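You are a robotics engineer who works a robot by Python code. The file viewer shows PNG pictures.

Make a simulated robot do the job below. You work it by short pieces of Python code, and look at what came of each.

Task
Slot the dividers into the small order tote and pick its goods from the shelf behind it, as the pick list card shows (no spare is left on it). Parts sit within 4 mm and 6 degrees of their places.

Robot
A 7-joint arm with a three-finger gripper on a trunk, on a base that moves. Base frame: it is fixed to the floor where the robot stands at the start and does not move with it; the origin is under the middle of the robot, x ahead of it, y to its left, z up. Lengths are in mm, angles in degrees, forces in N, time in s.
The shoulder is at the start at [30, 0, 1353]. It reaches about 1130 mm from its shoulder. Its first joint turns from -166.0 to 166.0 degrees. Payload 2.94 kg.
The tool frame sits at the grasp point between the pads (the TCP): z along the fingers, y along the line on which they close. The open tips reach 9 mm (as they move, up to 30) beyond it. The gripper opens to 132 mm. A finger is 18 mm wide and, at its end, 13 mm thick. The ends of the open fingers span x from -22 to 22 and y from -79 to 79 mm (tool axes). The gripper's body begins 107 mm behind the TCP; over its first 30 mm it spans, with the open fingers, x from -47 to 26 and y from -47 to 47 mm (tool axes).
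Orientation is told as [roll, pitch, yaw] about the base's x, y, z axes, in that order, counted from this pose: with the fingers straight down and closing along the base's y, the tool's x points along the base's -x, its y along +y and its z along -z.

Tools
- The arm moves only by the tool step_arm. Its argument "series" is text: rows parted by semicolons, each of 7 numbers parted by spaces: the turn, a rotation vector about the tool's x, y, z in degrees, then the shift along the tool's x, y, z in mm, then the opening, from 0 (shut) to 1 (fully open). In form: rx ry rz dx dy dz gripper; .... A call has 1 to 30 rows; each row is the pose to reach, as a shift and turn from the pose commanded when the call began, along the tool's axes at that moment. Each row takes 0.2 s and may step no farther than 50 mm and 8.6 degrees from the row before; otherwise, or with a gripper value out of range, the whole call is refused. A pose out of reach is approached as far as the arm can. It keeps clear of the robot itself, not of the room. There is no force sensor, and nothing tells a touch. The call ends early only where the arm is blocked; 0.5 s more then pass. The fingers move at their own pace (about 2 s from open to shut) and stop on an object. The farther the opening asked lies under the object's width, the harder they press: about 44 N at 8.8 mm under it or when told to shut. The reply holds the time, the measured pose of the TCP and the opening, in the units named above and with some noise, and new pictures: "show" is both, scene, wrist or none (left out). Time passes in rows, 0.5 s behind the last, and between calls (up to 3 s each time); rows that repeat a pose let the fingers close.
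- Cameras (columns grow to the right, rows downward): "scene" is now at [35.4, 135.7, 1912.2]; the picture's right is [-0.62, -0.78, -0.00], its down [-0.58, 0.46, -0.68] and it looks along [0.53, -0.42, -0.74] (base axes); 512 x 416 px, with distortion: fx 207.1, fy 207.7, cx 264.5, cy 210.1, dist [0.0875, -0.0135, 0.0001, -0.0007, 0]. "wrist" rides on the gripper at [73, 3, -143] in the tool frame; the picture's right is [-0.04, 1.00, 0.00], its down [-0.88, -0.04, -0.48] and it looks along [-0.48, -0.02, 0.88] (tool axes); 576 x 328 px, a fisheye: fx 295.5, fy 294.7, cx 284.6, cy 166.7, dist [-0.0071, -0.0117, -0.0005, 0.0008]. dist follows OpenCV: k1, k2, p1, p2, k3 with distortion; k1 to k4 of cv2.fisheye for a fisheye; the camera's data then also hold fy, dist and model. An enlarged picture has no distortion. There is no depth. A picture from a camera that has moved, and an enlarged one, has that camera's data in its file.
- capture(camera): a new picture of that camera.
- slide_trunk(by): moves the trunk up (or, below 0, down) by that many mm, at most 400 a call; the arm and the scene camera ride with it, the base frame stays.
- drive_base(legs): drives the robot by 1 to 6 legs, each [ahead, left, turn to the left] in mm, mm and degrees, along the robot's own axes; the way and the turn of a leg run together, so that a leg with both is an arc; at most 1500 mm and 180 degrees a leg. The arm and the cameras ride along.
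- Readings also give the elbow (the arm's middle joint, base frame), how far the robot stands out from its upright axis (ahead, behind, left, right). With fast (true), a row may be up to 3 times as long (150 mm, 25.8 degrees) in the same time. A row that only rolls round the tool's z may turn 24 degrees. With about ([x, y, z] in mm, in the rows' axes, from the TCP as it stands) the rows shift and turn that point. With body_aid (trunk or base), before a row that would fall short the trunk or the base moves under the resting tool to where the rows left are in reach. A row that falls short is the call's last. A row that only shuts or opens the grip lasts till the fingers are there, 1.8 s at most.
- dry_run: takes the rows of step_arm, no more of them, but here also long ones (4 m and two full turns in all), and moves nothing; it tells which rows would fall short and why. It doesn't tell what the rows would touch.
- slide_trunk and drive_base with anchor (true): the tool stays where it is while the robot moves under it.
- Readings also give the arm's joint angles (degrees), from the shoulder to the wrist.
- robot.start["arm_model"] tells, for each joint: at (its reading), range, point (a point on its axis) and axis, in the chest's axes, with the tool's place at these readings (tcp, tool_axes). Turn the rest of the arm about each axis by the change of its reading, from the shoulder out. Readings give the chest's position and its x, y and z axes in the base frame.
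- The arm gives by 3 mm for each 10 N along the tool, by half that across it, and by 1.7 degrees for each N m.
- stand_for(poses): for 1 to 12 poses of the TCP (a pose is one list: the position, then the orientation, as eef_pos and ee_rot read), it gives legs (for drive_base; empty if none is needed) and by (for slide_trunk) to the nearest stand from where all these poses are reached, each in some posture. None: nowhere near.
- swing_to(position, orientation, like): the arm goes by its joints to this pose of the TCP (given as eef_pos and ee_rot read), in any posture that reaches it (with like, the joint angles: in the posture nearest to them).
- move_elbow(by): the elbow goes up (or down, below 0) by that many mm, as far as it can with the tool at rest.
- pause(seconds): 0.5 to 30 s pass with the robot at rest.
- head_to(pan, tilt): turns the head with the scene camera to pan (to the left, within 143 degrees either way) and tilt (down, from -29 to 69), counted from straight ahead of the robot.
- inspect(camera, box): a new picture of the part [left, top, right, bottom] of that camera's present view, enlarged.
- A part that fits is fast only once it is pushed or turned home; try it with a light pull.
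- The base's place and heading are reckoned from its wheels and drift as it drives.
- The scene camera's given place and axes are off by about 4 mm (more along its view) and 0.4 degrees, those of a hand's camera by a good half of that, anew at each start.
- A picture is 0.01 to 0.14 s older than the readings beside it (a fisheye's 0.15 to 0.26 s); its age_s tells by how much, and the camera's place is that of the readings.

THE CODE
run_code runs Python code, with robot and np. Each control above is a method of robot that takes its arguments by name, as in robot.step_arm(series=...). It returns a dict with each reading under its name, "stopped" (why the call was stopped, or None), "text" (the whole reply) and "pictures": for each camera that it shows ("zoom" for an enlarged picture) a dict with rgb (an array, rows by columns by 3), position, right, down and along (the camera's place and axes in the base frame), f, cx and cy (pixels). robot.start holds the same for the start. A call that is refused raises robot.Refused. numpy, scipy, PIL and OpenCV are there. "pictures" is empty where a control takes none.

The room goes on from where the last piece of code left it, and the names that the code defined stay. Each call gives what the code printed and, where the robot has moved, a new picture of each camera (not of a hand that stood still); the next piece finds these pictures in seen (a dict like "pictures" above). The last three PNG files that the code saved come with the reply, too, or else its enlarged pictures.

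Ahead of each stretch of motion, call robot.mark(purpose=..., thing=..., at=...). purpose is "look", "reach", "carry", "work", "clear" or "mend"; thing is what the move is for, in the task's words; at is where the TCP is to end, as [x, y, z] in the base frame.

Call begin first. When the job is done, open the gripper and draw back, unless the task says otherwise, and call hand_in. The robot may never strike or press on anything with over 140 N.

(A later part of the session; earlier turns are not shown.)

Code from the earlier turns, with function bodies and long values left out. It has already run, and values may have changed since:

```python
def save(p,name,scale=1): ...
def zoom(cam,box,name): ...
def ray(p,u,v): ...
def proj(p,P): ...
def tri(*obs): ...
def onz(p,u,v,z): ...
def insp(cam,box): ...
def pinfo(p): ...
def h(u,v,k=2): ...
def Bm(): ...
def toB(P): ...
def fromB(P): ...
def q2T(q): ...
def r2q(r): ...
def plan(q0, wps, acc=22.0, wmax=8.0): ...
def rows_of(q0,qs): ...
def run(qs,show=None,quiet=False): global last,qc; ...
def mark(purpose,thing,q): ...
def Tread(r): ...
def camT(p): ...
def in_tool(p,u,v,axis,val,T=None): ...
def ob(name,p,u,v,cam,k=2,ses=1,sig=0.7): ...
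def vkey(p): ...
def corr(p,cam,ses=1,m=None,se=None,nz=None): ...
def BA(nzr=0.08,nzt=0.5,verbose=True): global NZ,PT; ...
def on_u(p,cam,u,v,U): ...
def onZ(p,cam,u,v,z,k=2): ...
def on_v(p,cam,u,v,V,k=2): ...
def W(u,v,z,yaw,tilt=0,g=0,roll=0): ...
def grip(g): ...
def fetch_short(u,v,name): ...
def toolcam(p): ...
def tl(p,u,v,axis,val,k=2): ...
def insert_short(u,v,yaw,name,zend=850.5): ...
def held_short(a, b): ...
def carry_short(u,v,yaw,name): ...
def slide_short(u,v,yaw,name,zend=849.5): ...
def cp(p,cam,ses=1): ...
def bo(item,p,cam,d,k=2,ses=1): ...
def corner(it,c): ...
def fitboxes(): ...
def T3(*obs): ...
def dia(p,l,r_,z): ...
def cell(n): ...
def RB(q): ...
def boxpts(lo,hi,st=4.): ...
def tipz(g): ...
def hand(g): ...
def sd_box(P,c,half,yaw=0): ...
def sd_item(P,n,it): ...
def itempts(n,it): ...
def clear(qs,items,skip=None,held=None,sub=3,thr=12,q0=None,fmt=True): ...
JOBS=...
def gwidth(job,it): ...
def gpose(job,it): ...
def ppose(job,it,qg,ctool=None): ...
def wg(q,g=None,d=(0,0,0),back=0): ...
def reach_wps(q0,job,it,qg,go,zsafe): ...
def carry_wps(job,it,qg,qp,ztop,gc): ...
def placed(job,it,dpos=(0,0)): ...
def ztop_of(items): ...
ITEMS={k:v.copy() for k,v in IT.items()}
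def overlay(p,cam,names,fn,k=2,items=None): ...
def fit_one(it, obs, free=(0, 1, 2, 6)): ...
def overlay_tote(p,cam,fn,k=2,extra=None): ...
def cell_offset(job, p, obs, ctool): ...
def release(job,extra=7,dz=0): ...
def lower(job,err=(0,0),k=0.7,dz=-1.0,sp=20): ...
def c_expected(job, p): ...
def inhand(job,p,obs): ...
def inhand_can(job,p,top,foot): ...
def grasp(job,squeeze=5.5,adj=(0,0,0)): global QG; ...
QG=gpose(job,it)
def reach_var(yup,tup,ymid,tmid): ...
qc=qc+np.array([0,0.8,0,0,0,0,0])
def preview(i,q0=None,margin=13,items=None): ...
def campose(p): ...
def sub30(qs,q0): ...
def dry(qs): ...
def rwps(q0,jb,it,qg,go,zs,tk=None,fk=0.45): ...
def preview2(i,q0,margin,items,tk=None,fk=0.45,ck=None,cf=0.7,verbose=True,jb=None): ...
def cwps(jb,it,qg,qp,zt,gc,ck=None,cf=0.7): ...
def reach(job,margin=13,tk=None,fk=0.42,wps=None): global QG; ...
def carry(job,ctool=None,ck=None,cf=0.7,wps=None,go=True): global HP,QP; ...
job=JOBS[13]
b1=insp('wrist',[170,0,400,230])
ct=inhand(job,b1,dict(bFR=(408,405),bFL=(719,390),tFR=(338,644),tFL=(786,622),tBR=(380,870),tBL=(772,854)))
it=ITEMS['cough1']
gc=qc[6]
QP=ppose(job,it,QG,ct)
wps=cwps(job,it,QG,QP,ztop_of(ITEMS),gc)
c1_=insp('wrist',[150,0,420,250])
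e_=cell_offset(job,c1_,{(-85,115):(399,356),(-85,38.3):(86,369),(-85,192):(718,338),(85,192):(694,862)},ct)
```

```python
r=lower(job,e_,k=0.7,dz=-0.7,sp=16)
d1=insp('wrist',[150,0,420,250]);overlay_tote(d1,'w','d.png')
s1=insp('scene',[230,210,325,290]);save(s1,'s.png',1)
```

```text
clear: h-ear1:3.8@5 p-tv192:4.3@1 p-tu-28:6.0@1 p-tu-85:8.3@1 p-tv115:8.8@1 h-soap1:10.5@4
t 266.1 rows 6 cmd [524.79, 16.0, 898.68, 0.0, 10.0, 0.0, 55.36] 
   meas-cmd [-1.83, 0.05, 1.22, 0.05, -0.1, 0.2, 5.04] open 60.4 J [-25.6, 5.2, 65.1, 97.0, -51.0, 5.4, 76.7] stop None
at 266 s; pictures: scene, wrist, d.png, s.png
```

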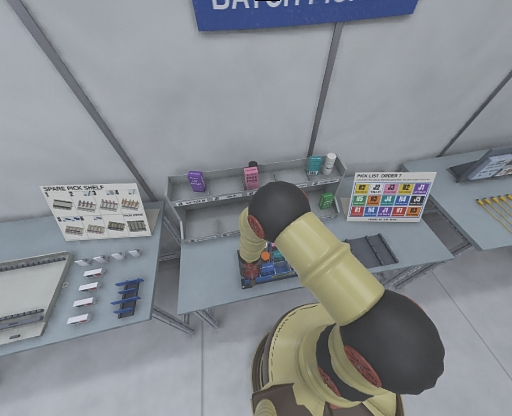

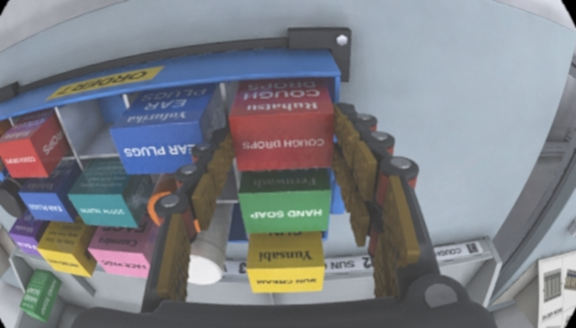

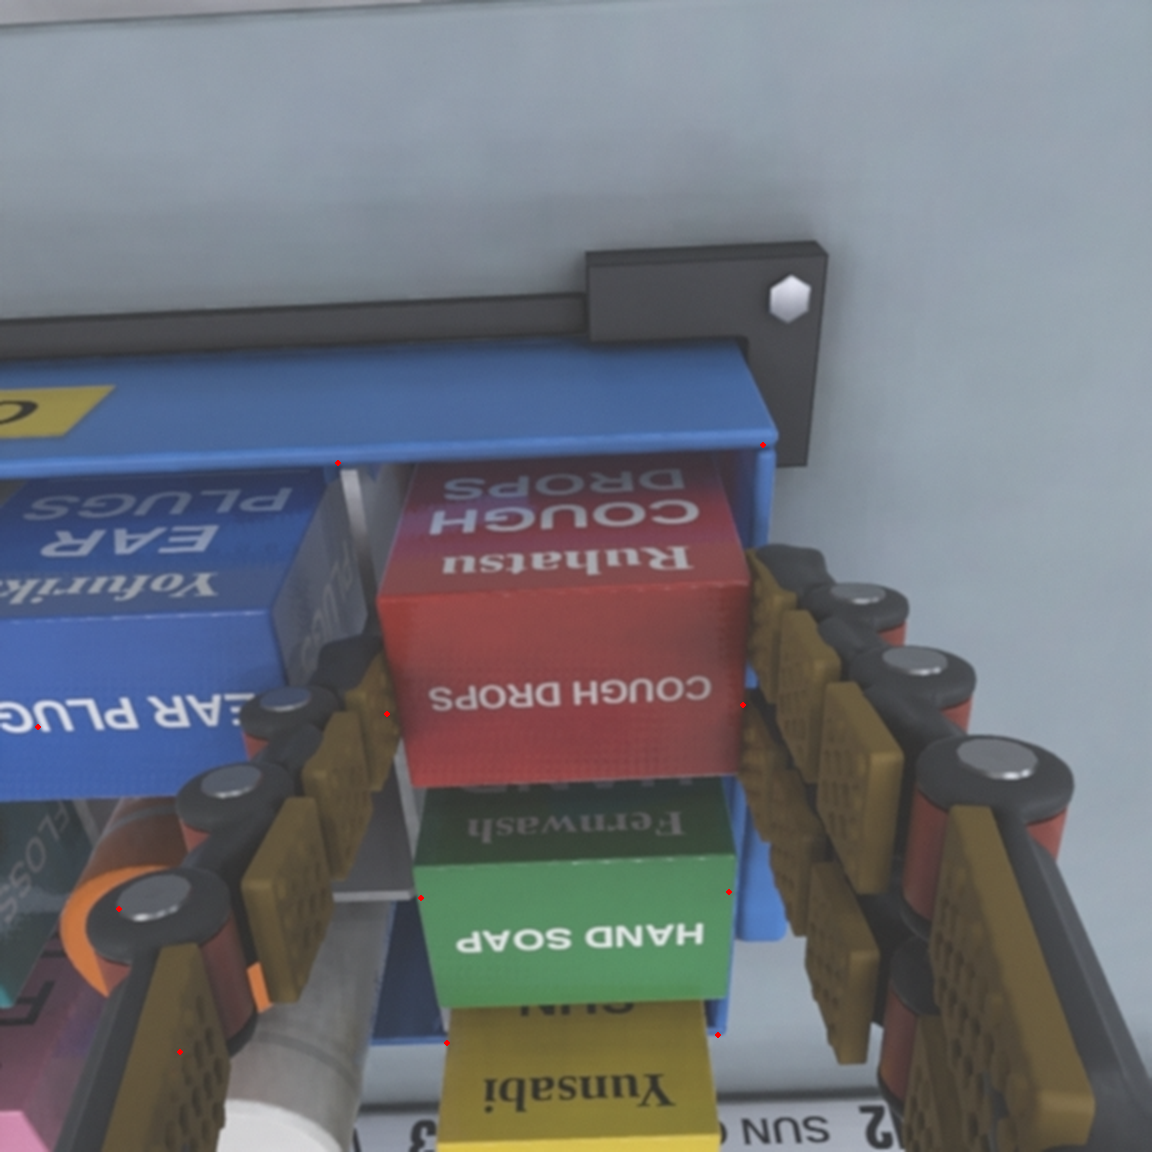

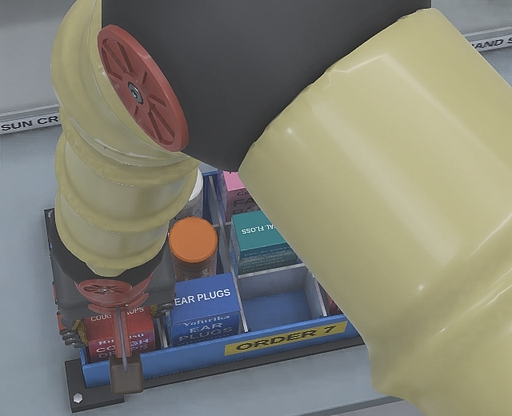

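```python
e2=cell_offset(job,d1,{(-85,115):(348,463),(-85,192):(768,445),(85,192):(722,1034)},ct)
I2=dict(ITEMS);I2[job[0]]=placed(job,ITEMS[job[0]])
q0=wg(qc,65.2)
print(clear([q0,wg(q0,d=(0,0,40))],I2,sub=8))
for jb in [('lip2','F3',90,24,18,90,(-1,0)),('lip2','F3',90,16,17,90,(-1,0)),('lip2','F3',90,8,17,90,(-1,0))]:
    preview2(14,q0,13,I2,jb=jb)
    it=I2['lip2'];qp=ppose(jb,it,gpose(jb,it));I3=dict(I2);I3['lip2']=placed(jb,it)
    print([clear([wg(qp,36.2+ex),wg(qp,36.2+ex,d=(0,0,40))],I3,sub=8) for ex in (0,5.5,8)])
```

```text
tote shift in picture [ 0.4  1.3 -0.7] rms 0.49 foot - place [ 0.5 -0.6 -0.1]
h-cough1:1.3@0 h-ear1:3.1@0 h-soap1:11.2@0
reach rows 19 clear h-cough1:1.4@0 h-ear1:4.6@0 h-lip2:6.5@17 h-soap1:11.2@0
carry rows 23 clear p-ub169:5.4@0 h-floss1:5.9@22 p-tv38:7.6@18 p-tv-38:7.6@18 p-tu-85:7.8@18 p-tu-28:9.7@18
(None, 0.45, None, 0.7) 19 23 | every row is in reach | every row is in reach
['h-lip2:-0.0@0 h-floss1:5.9@0', 'h-lip2:2.7@0 h-floss1:4.4@0', 'h-floss1:3.8@0 h-lip2:4.0@0']
reach rows 19 clear h-cough1:1.4@0 h-ear1:4.6@0 h-lip2:6.5@18 h-soap1:11.2@0
carry rows 23 clear p-ub169:5.4@0 p-tv-38:7.6@18 p-tv38:7.6@18 p-tu-85:7.8@18 h-floss1:8.1@22 p-tu-28:9.7@18
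(None, 0.45, None, 0.7) 19 23 | every row is in reach | every row is in reach
['h-lip2:-0.0@0 h-floss1:8.1@0', 'h-lip2:2.7@0 h-floss1:5.4@0', 'h-lip2:4.0@0 h-floss1:4.1@0']
reach rows 19 clear h-cough1:1.5@0 h-ear1:4.6@0 h-lip2:6.5@18 h-soap1:11.2@0
carry rows 23 clear p-ub169:5.4@0 p-tv38:7.6@18 p-tv-38:7.6@18 p-tu-85:7.8@18 h-floss1:8.1@22 p-tu-28:9.7@18
(None, 0.45, None, 0.7) 19 23 | would fall short: row 16, 17, 18, 19 (row 16: the arm is stretched; short by 6.0 mm and 0. | would fall short: row 13, 14, 15, 16, 17 (row 13: the arm is stretched; short by 6.0 mm and 0.0 degrees; anoth
['h-lip2:-0.0@0 h-floss1:8.1@0', 'h-lip2:2.7@0 h-floss1:5.4@0', 'h-lip2:4.0@0 h-floss1:4.1@0']
at 266 s; pictures: scene, wrist
```

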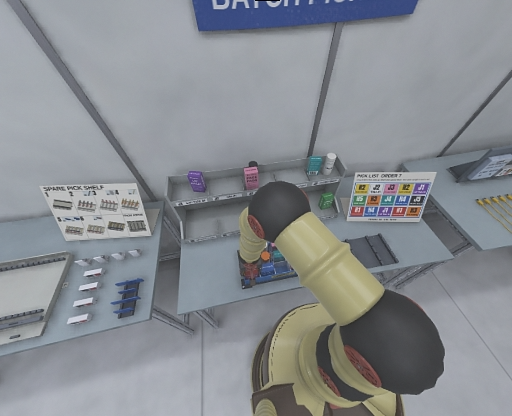

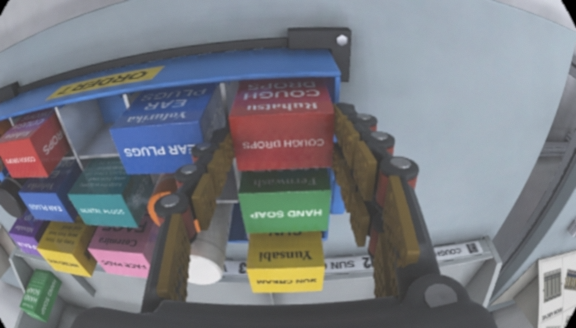

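```python
JOBS[14]=('lip2','F3',90,18,17,90,(-0.7,0))
preview2(14,q0,13,I2)
release(job,5.0,0)
job=JOBS[14]; r=reach(job,13)
a1=insp('wrist',[150,0,420,250]);overlay(a1,'w',list(ITEMS),'a.png')
s1=insp('scene',[230,210,325,290]);save(s1,'s.png',1)
```

```text
reach rows 19 clear h-cough1:1.4@0 h-ear1:4.6@0 h-lip2:6.5@18 h-soap1:11.2@0
carry rows 23 clear p-ub169:5.4@0 p-tv38:7.6@20 p-tv-38:7.6@19 h-floss1:7.8@22 p-tu-85:8.1@18 p-tu-28:9.4@18
(None, 0.45, None, 0.7) 19 23 | every row is in reach | every row is in reach
t 267.1 rows 1 cmd [524.79, 16.0, 898.68, 0.0, 10.0, 0.0, 65.4] 
   meas-cmd [-1.78, 0.27, 0.72, 0.05, -0.2, 0.1, -0.1] open 65.3 J [-25.7, 5.4, 64.9, 97.1, -50.9, 5.5, 76.6] stop None
clear: h-cough1:1.4@0 h-ear1:4.5@0 h-lip2:6.5@20 h-soap1:11.2@0
t 272.0 rows 17 cmd [942.65, 188.44, 1212.12, 74.49, 18.0, 0.0, 49.2] 
   meas-cmd [-0.15, -0.43, 1.98, -0.04, 0.0, 0.1, 0.4] open 49.6 J [-17.8, 63.8, -12.2, 47.8, 15.9, 70.6, -60.1] stop None
at 272 s; pictures: scene, wrist, a.png, s.png
```

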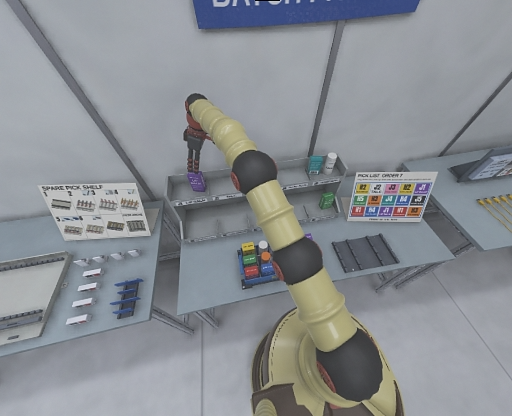

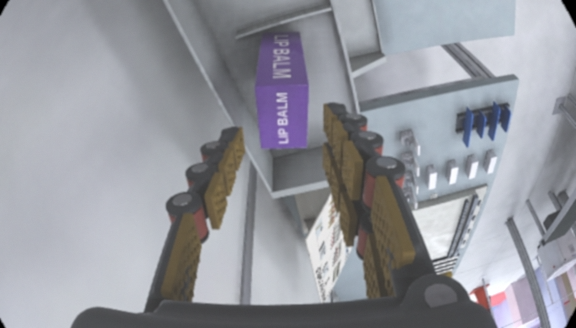

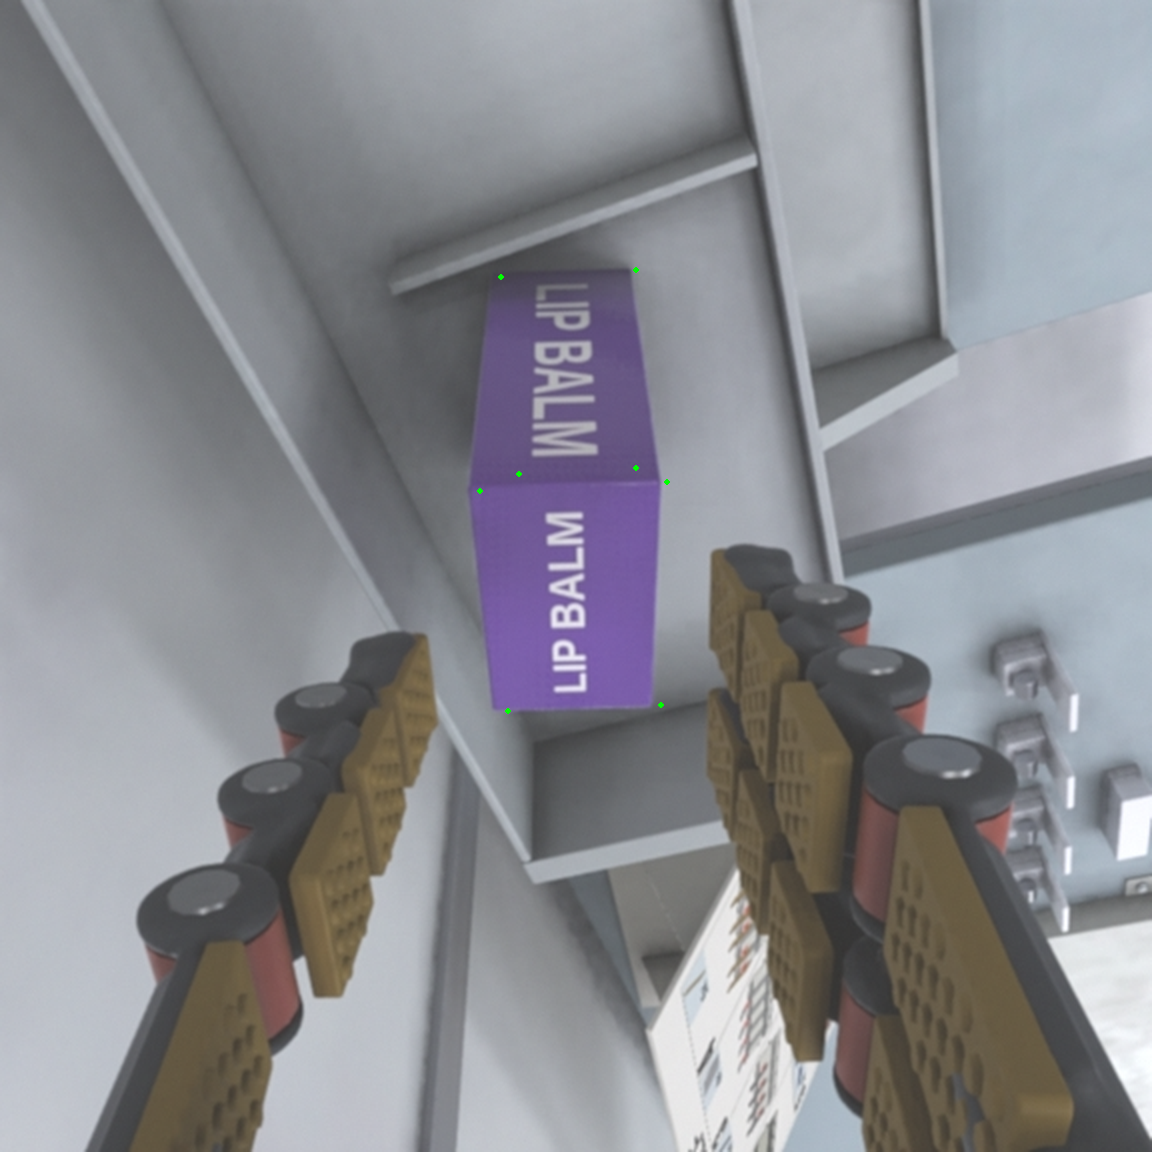

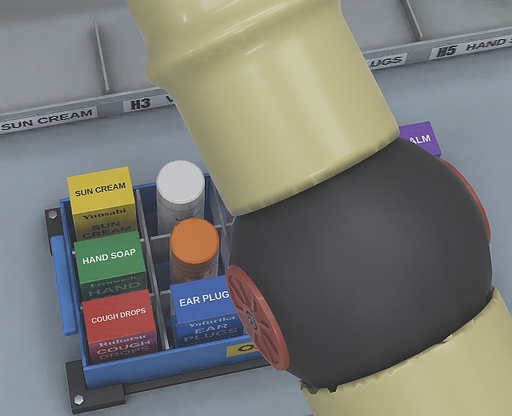

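```python
it=ITEMS['lip2']
P=np.array([onZ(a1,'w',*px,it[6]+it[5]) for px in [(470,488),(660,481),(652,706),(494,710)]]);print(P,P.mean(0))
yw=np.mean([np.degrees(np.arctan2(-(P[3]-P[0])[0],(P[3]-P[0])[1])),np.degrees(np.arctan2(-(P[2]-P[1])[0],(P[2]-P[1])[1]))]);print(yw)
assert np.linalg.norm(P.mean(0)[:2]-it[:2])<4 and abs(yw-it[2])<3
it[:2]=0.85*P.mean(0)[:2]+0.15*it[:2];it[2]=0.7*yw+0.3*it[2];it[4]=36.6
r=grasp(job,5.5)
b1=insp('wrist',[170,0,400,230]);overlay(b1,'w',['lip2'],'b.png')
```

```text
[[ 958.9  175.2 1152.2]
 [ 923.5  185.4 1152.2]
 [ 940.2  242.1 1152.2]
 [ 975.8  231.4 1152.2]] [ 949.6  208.5 1152.2]
-16.57809750731991
t 274.3 rows 5 cmd [948.25, 202.01, 1162.48, 73.74, 18.0, 0.0, 31.1] 
   meas-cmd [-0.23, 0.61, 0.32, 0.11, 0.2, 0.3, 6.2] open 37.3 J [-18.5, 66.4, -10.4, 46.9, 16.4, 67.0, -60.0] stop None
at 274 s; pictures: scene, wrist, b.png
```

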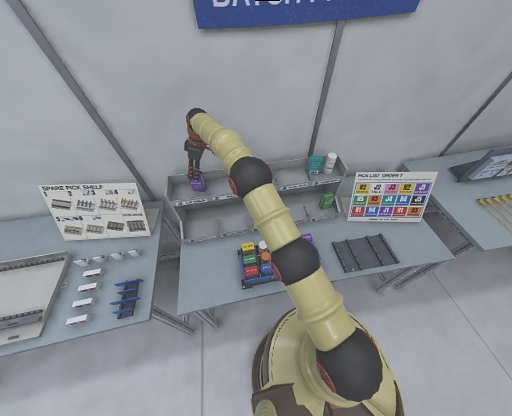

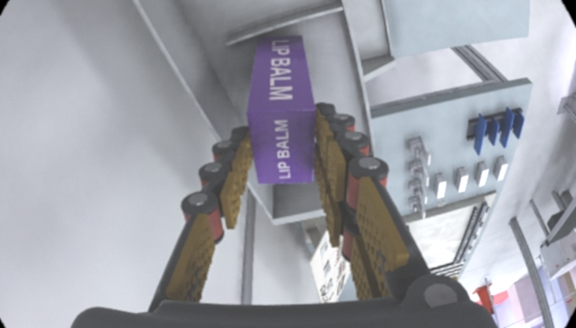

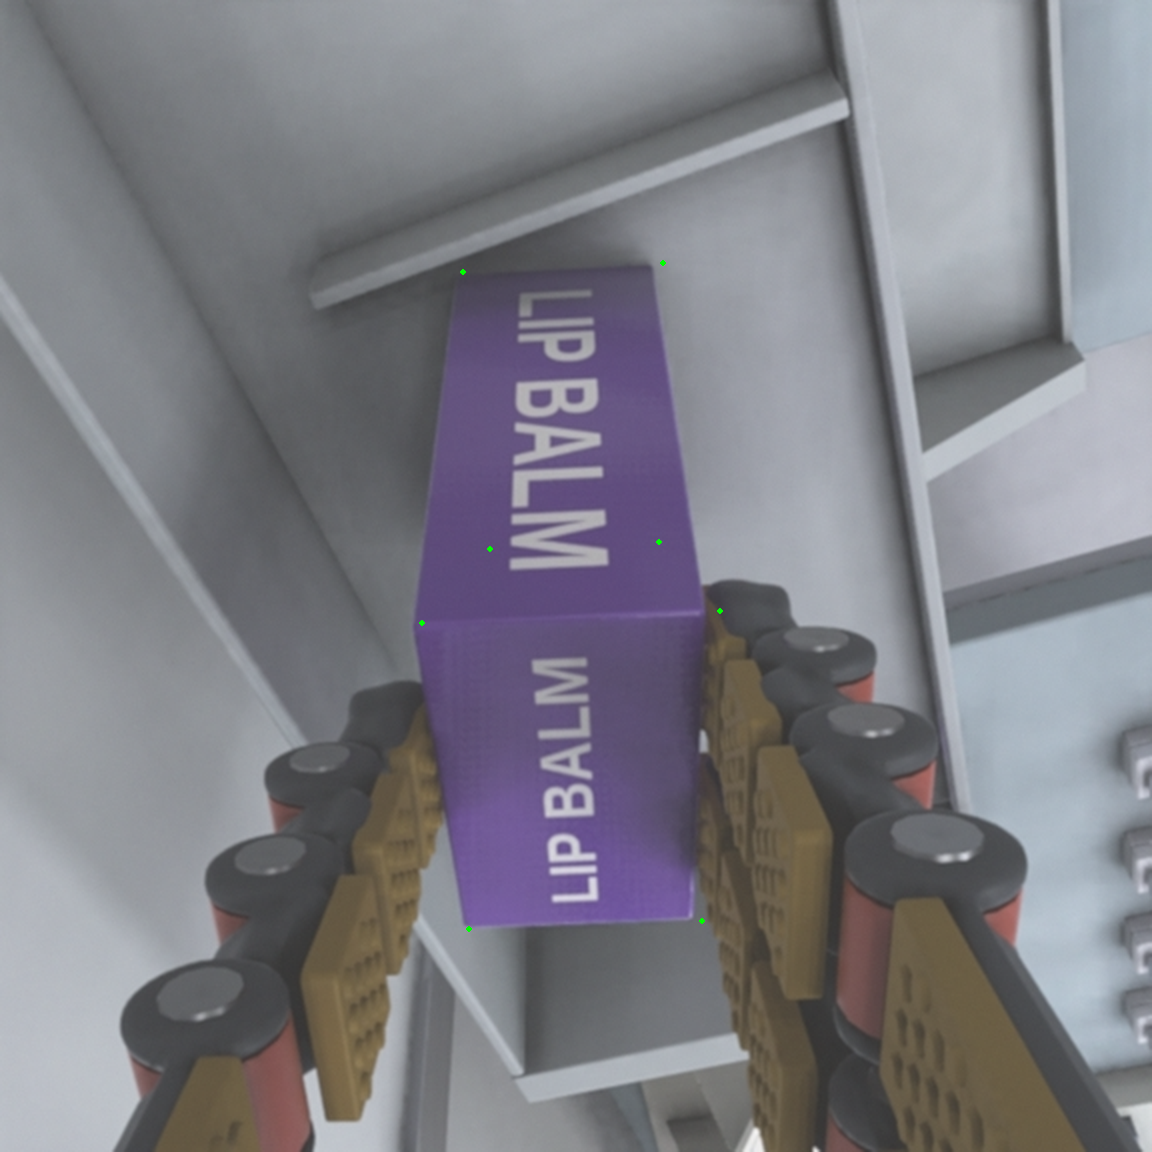

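```python
ct=inhand(job,b1,dict(bBR=(456,274),bFR=(653,266),tBR=(415,624),tFR=(704,611),tBL=(464,926),tFL=(692,917)))
it=ITEMS['lip2'];gc=qc[6];QP=ppose(job,it,QG,ct)
wps=cwps(job,it,QG,QP,ztop_of(ITEMS),gc);wps[0]=(wg(qc,d=(0,0,45)),25,14);wps[1][0][2]=qc[2]+45
r=carry(job,ct,wps=wps)
c1_=insp('wrist',[150,0,420,250]);overlay_tote(c1_,'w','c.png')
```

```text
foot shift (bench axes) [ 0.7 -1.6 -0.3] rot [-0.3 -0.3  0. ] scale 0.995 rms 0.56
clear: p-ub169:2.8@0
every row is in reach
t 279.2 rows 19 cmd [523.95, -145.53, 977.87, 90.0, 18.0, 0.0, 31.1] 
   meas-cmd [-0.53, 0.14, 0.83, -0.15, -0.1, 0.0, 6.2] open 37.3 J [11.8, 18.6, 29.8, 120.2, 51.8, 22.9, -151.0] stop None
at 279 s; pictures: scene, wrist, c.png
```

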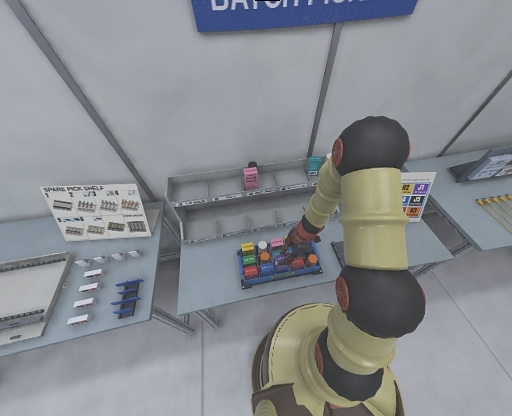

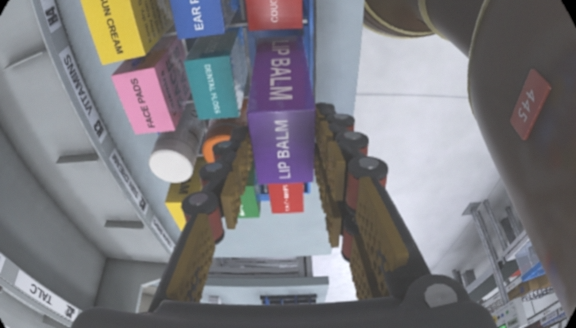

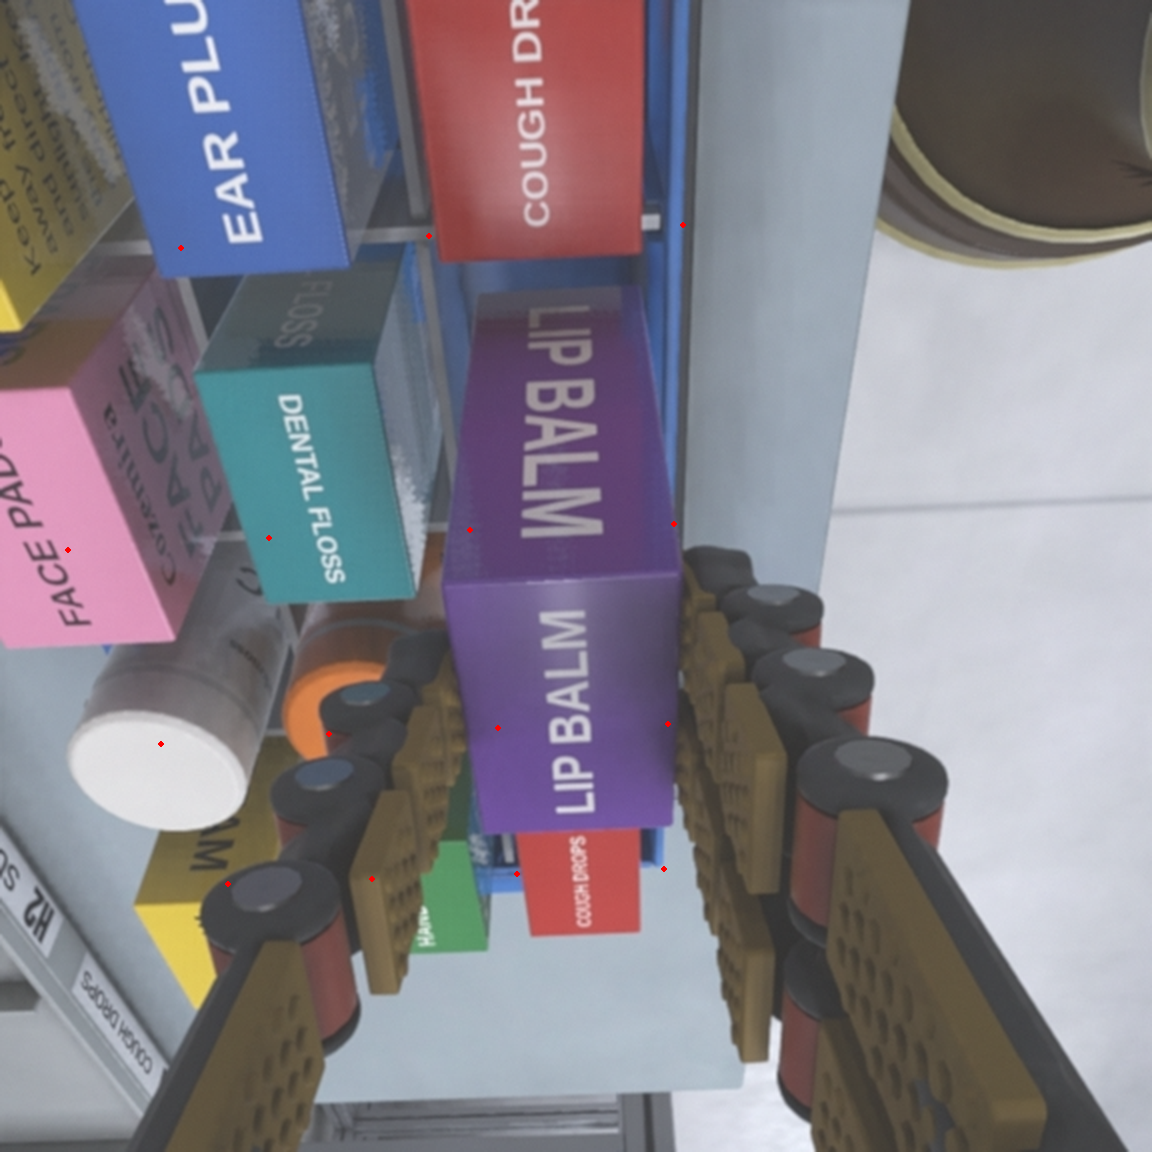

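```python
e_=cell_offset(job,c1_,{(-28.25,-38.3):(419,232),(-85,-38.3):(673,221),(-85,192):(659,866),(-28.25,192):(511,871)},ct)
q=QP.copy();q[:2]-=0.75*e_[:2];q[2]-=1;q[6]=qc[6];m=q.copy();m[2]=qc[2]-7
B=list(plan(qc,[(m,12,3),(q,17)]));print(dry(B+[wg(q,d=(0,0,-15))]))
print([onZ(c1_,'w',*p,786.5+99.2) for p in [(197,369),(372,362),(415,596),(270,602)]],cell('M3'))
```

```text
tote shift in picture [ 2.2 -0.7 -0.6] rms 0.3 foot - place [-1.6 -0.1 72.6]
every row is in reach
[array([ 599.6, -167.9,  885.7]), array([ 563.3, -167.6,  885.7]), array([ 563.8, -108.5,  885.7]), array([ 600.1, -108.5,  885.7])] [ 581.6 -140.   786.5]
at 279 s; pictures: scene, wrist
```

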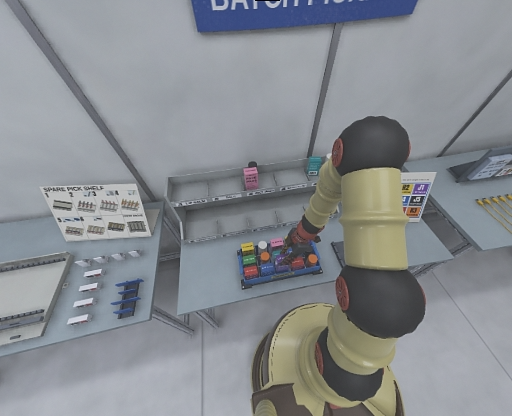

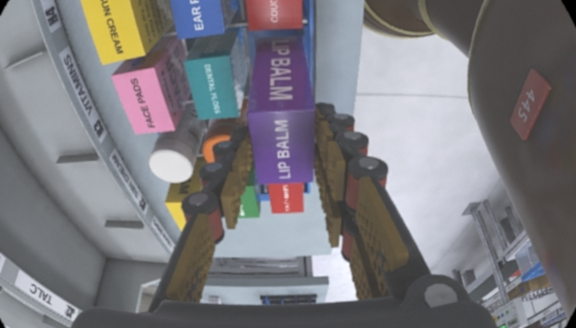

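```python
r=lower(job,e_,k=0.6,dz=-0.3,sp=17)
d1=insp('wrist',[150,0,420,250]);overlay_tote(d1,'w','d.png')
s1=insp('scene',[230,210,325,290]);save(s1,'s.png',2)
```

```text
clear: p-tv38:7.5@1 p-tv-38:7.6@1 h-floss1:7.8@4 p-tu-28:8.2@1 p-tu-85:8.9@0
t 280.7 rows 5 cmd [524.92, -145.47, 904.57, 90.0, 18.0, 0.0, 31.1] 
   meas-cmd [-0.33, -0.02, 2.93, -0.25, 0.3, -0.2, 6.2] open 37.3 J [11.9, 22.0, 42.6, 109.0, 62.2, 20.5, -162.3] stop None
at 281 s; pictures: scene, wrist, d.png, s.png
```

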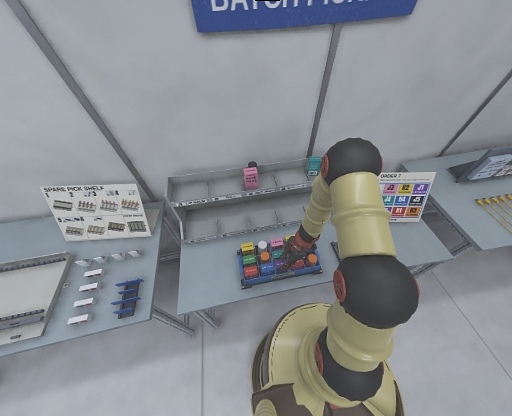

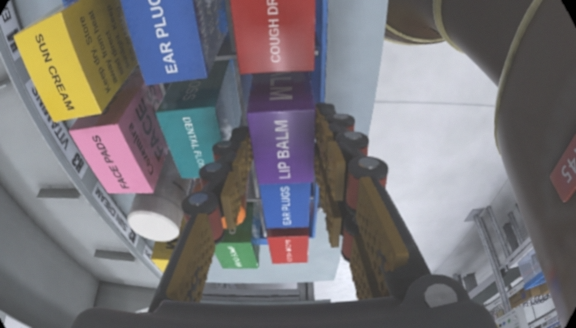

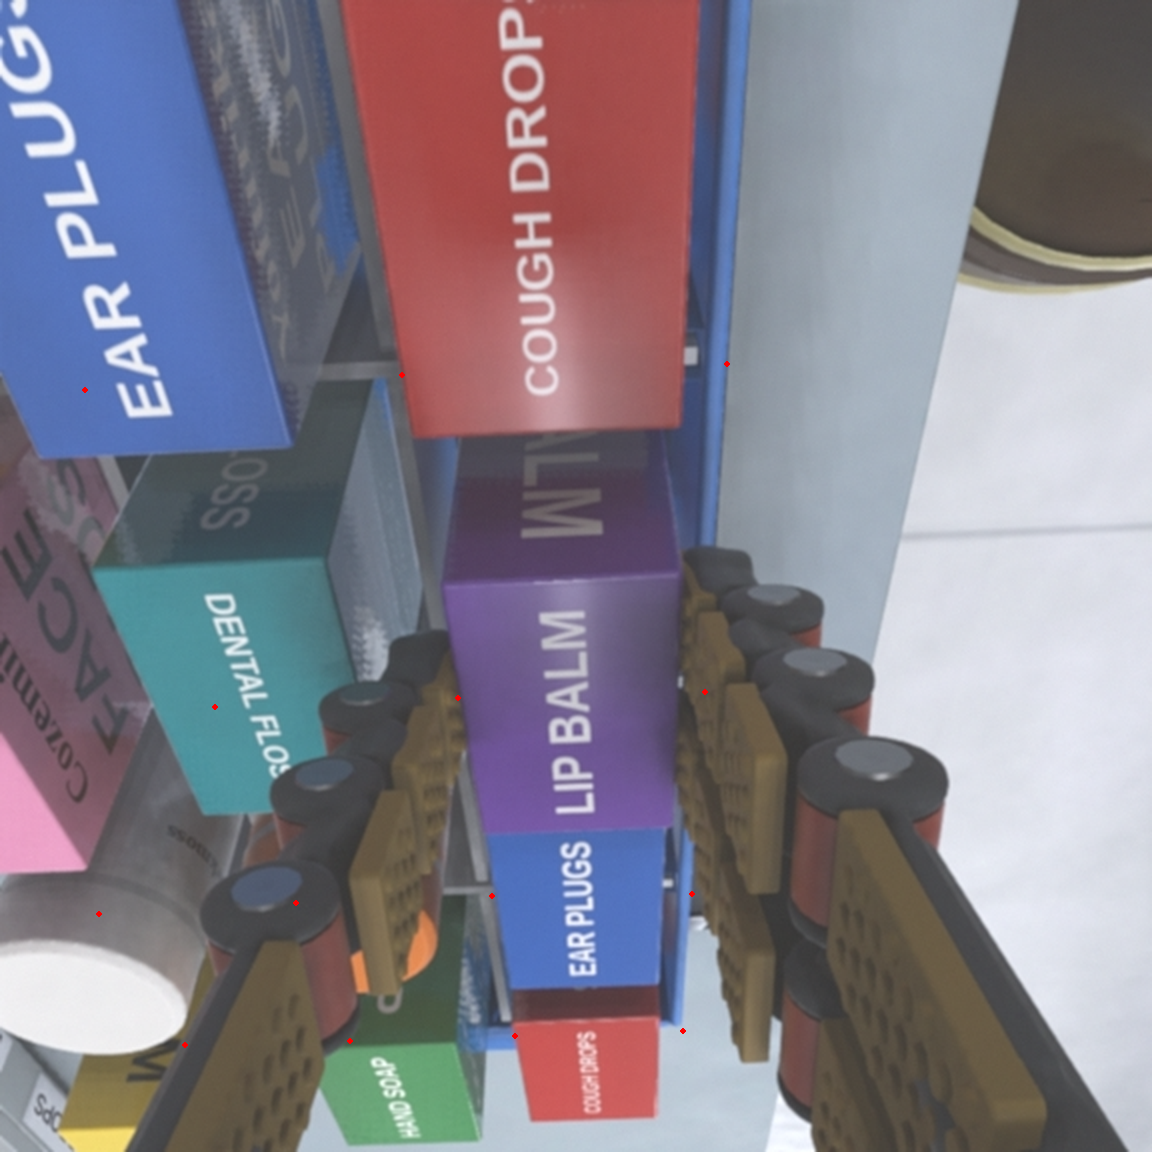

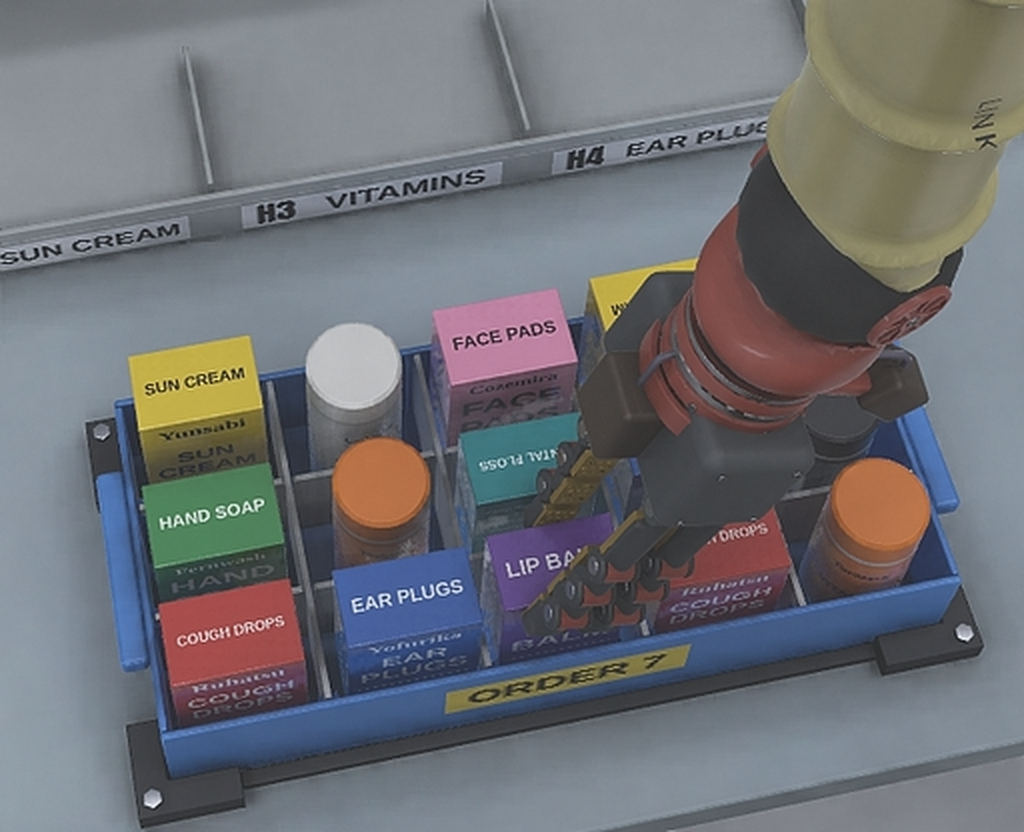

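```python
release(job,6,0)
qe=W(560,-290,1110,80,0);qe[6]=132
wps=[(wg(qc,d=(0,0,30)),22,0),(wg(qc,62,d=(0,0,85)),36,35),(qe,36)]
A=list(plan(qc,wps));print(clear(A,ITEMS,sub=2));t=dry(A);print(t);assert t.startswith('every row')
mark('clear','hand clear of the packed tote',qe)
r=run(A)
s1=insp('scene',[230,210,330,292]);save(s1,'s.png',2)
s2=insp('scene',[160,145,350,250]);save(s2,'s2.png',2)
w1=insp('wrist',[160,0,420,300]);overlay_tote(w1,'w','w.png')
```

```text
t 281.6 rows 1 cmd [524.92, -145.47, 904.57, 90.0, 18.0, 0.0, 43.3] 
   meas-cmd [-2.17, 1.04, -1.27, -0.25, 0.3, -0.1, -0.1] open 43.2 J [11.9, 21.9, 43.4, 108.5, 62.8, 20.3, -163.1] stop None
h-lip2:3.2@0 h-floss1:4.7@0
every row is in reach
t 284.8 rows 10 cmd [560.0, -290.0, 1110.0, 80.0, 0.0, 0.0, 132.0] 
   meas-cmd [-1.37, 1.14, 0.7, -0.25, 0.1, -0.1, -0.5] open 131.5 J [18.7, 11.9, 13.7, 121.6, 0.2, 32.6, -98.2] stop None
at 285 s; pictures: scene, wrist, s.png, s2.png, w.png
```

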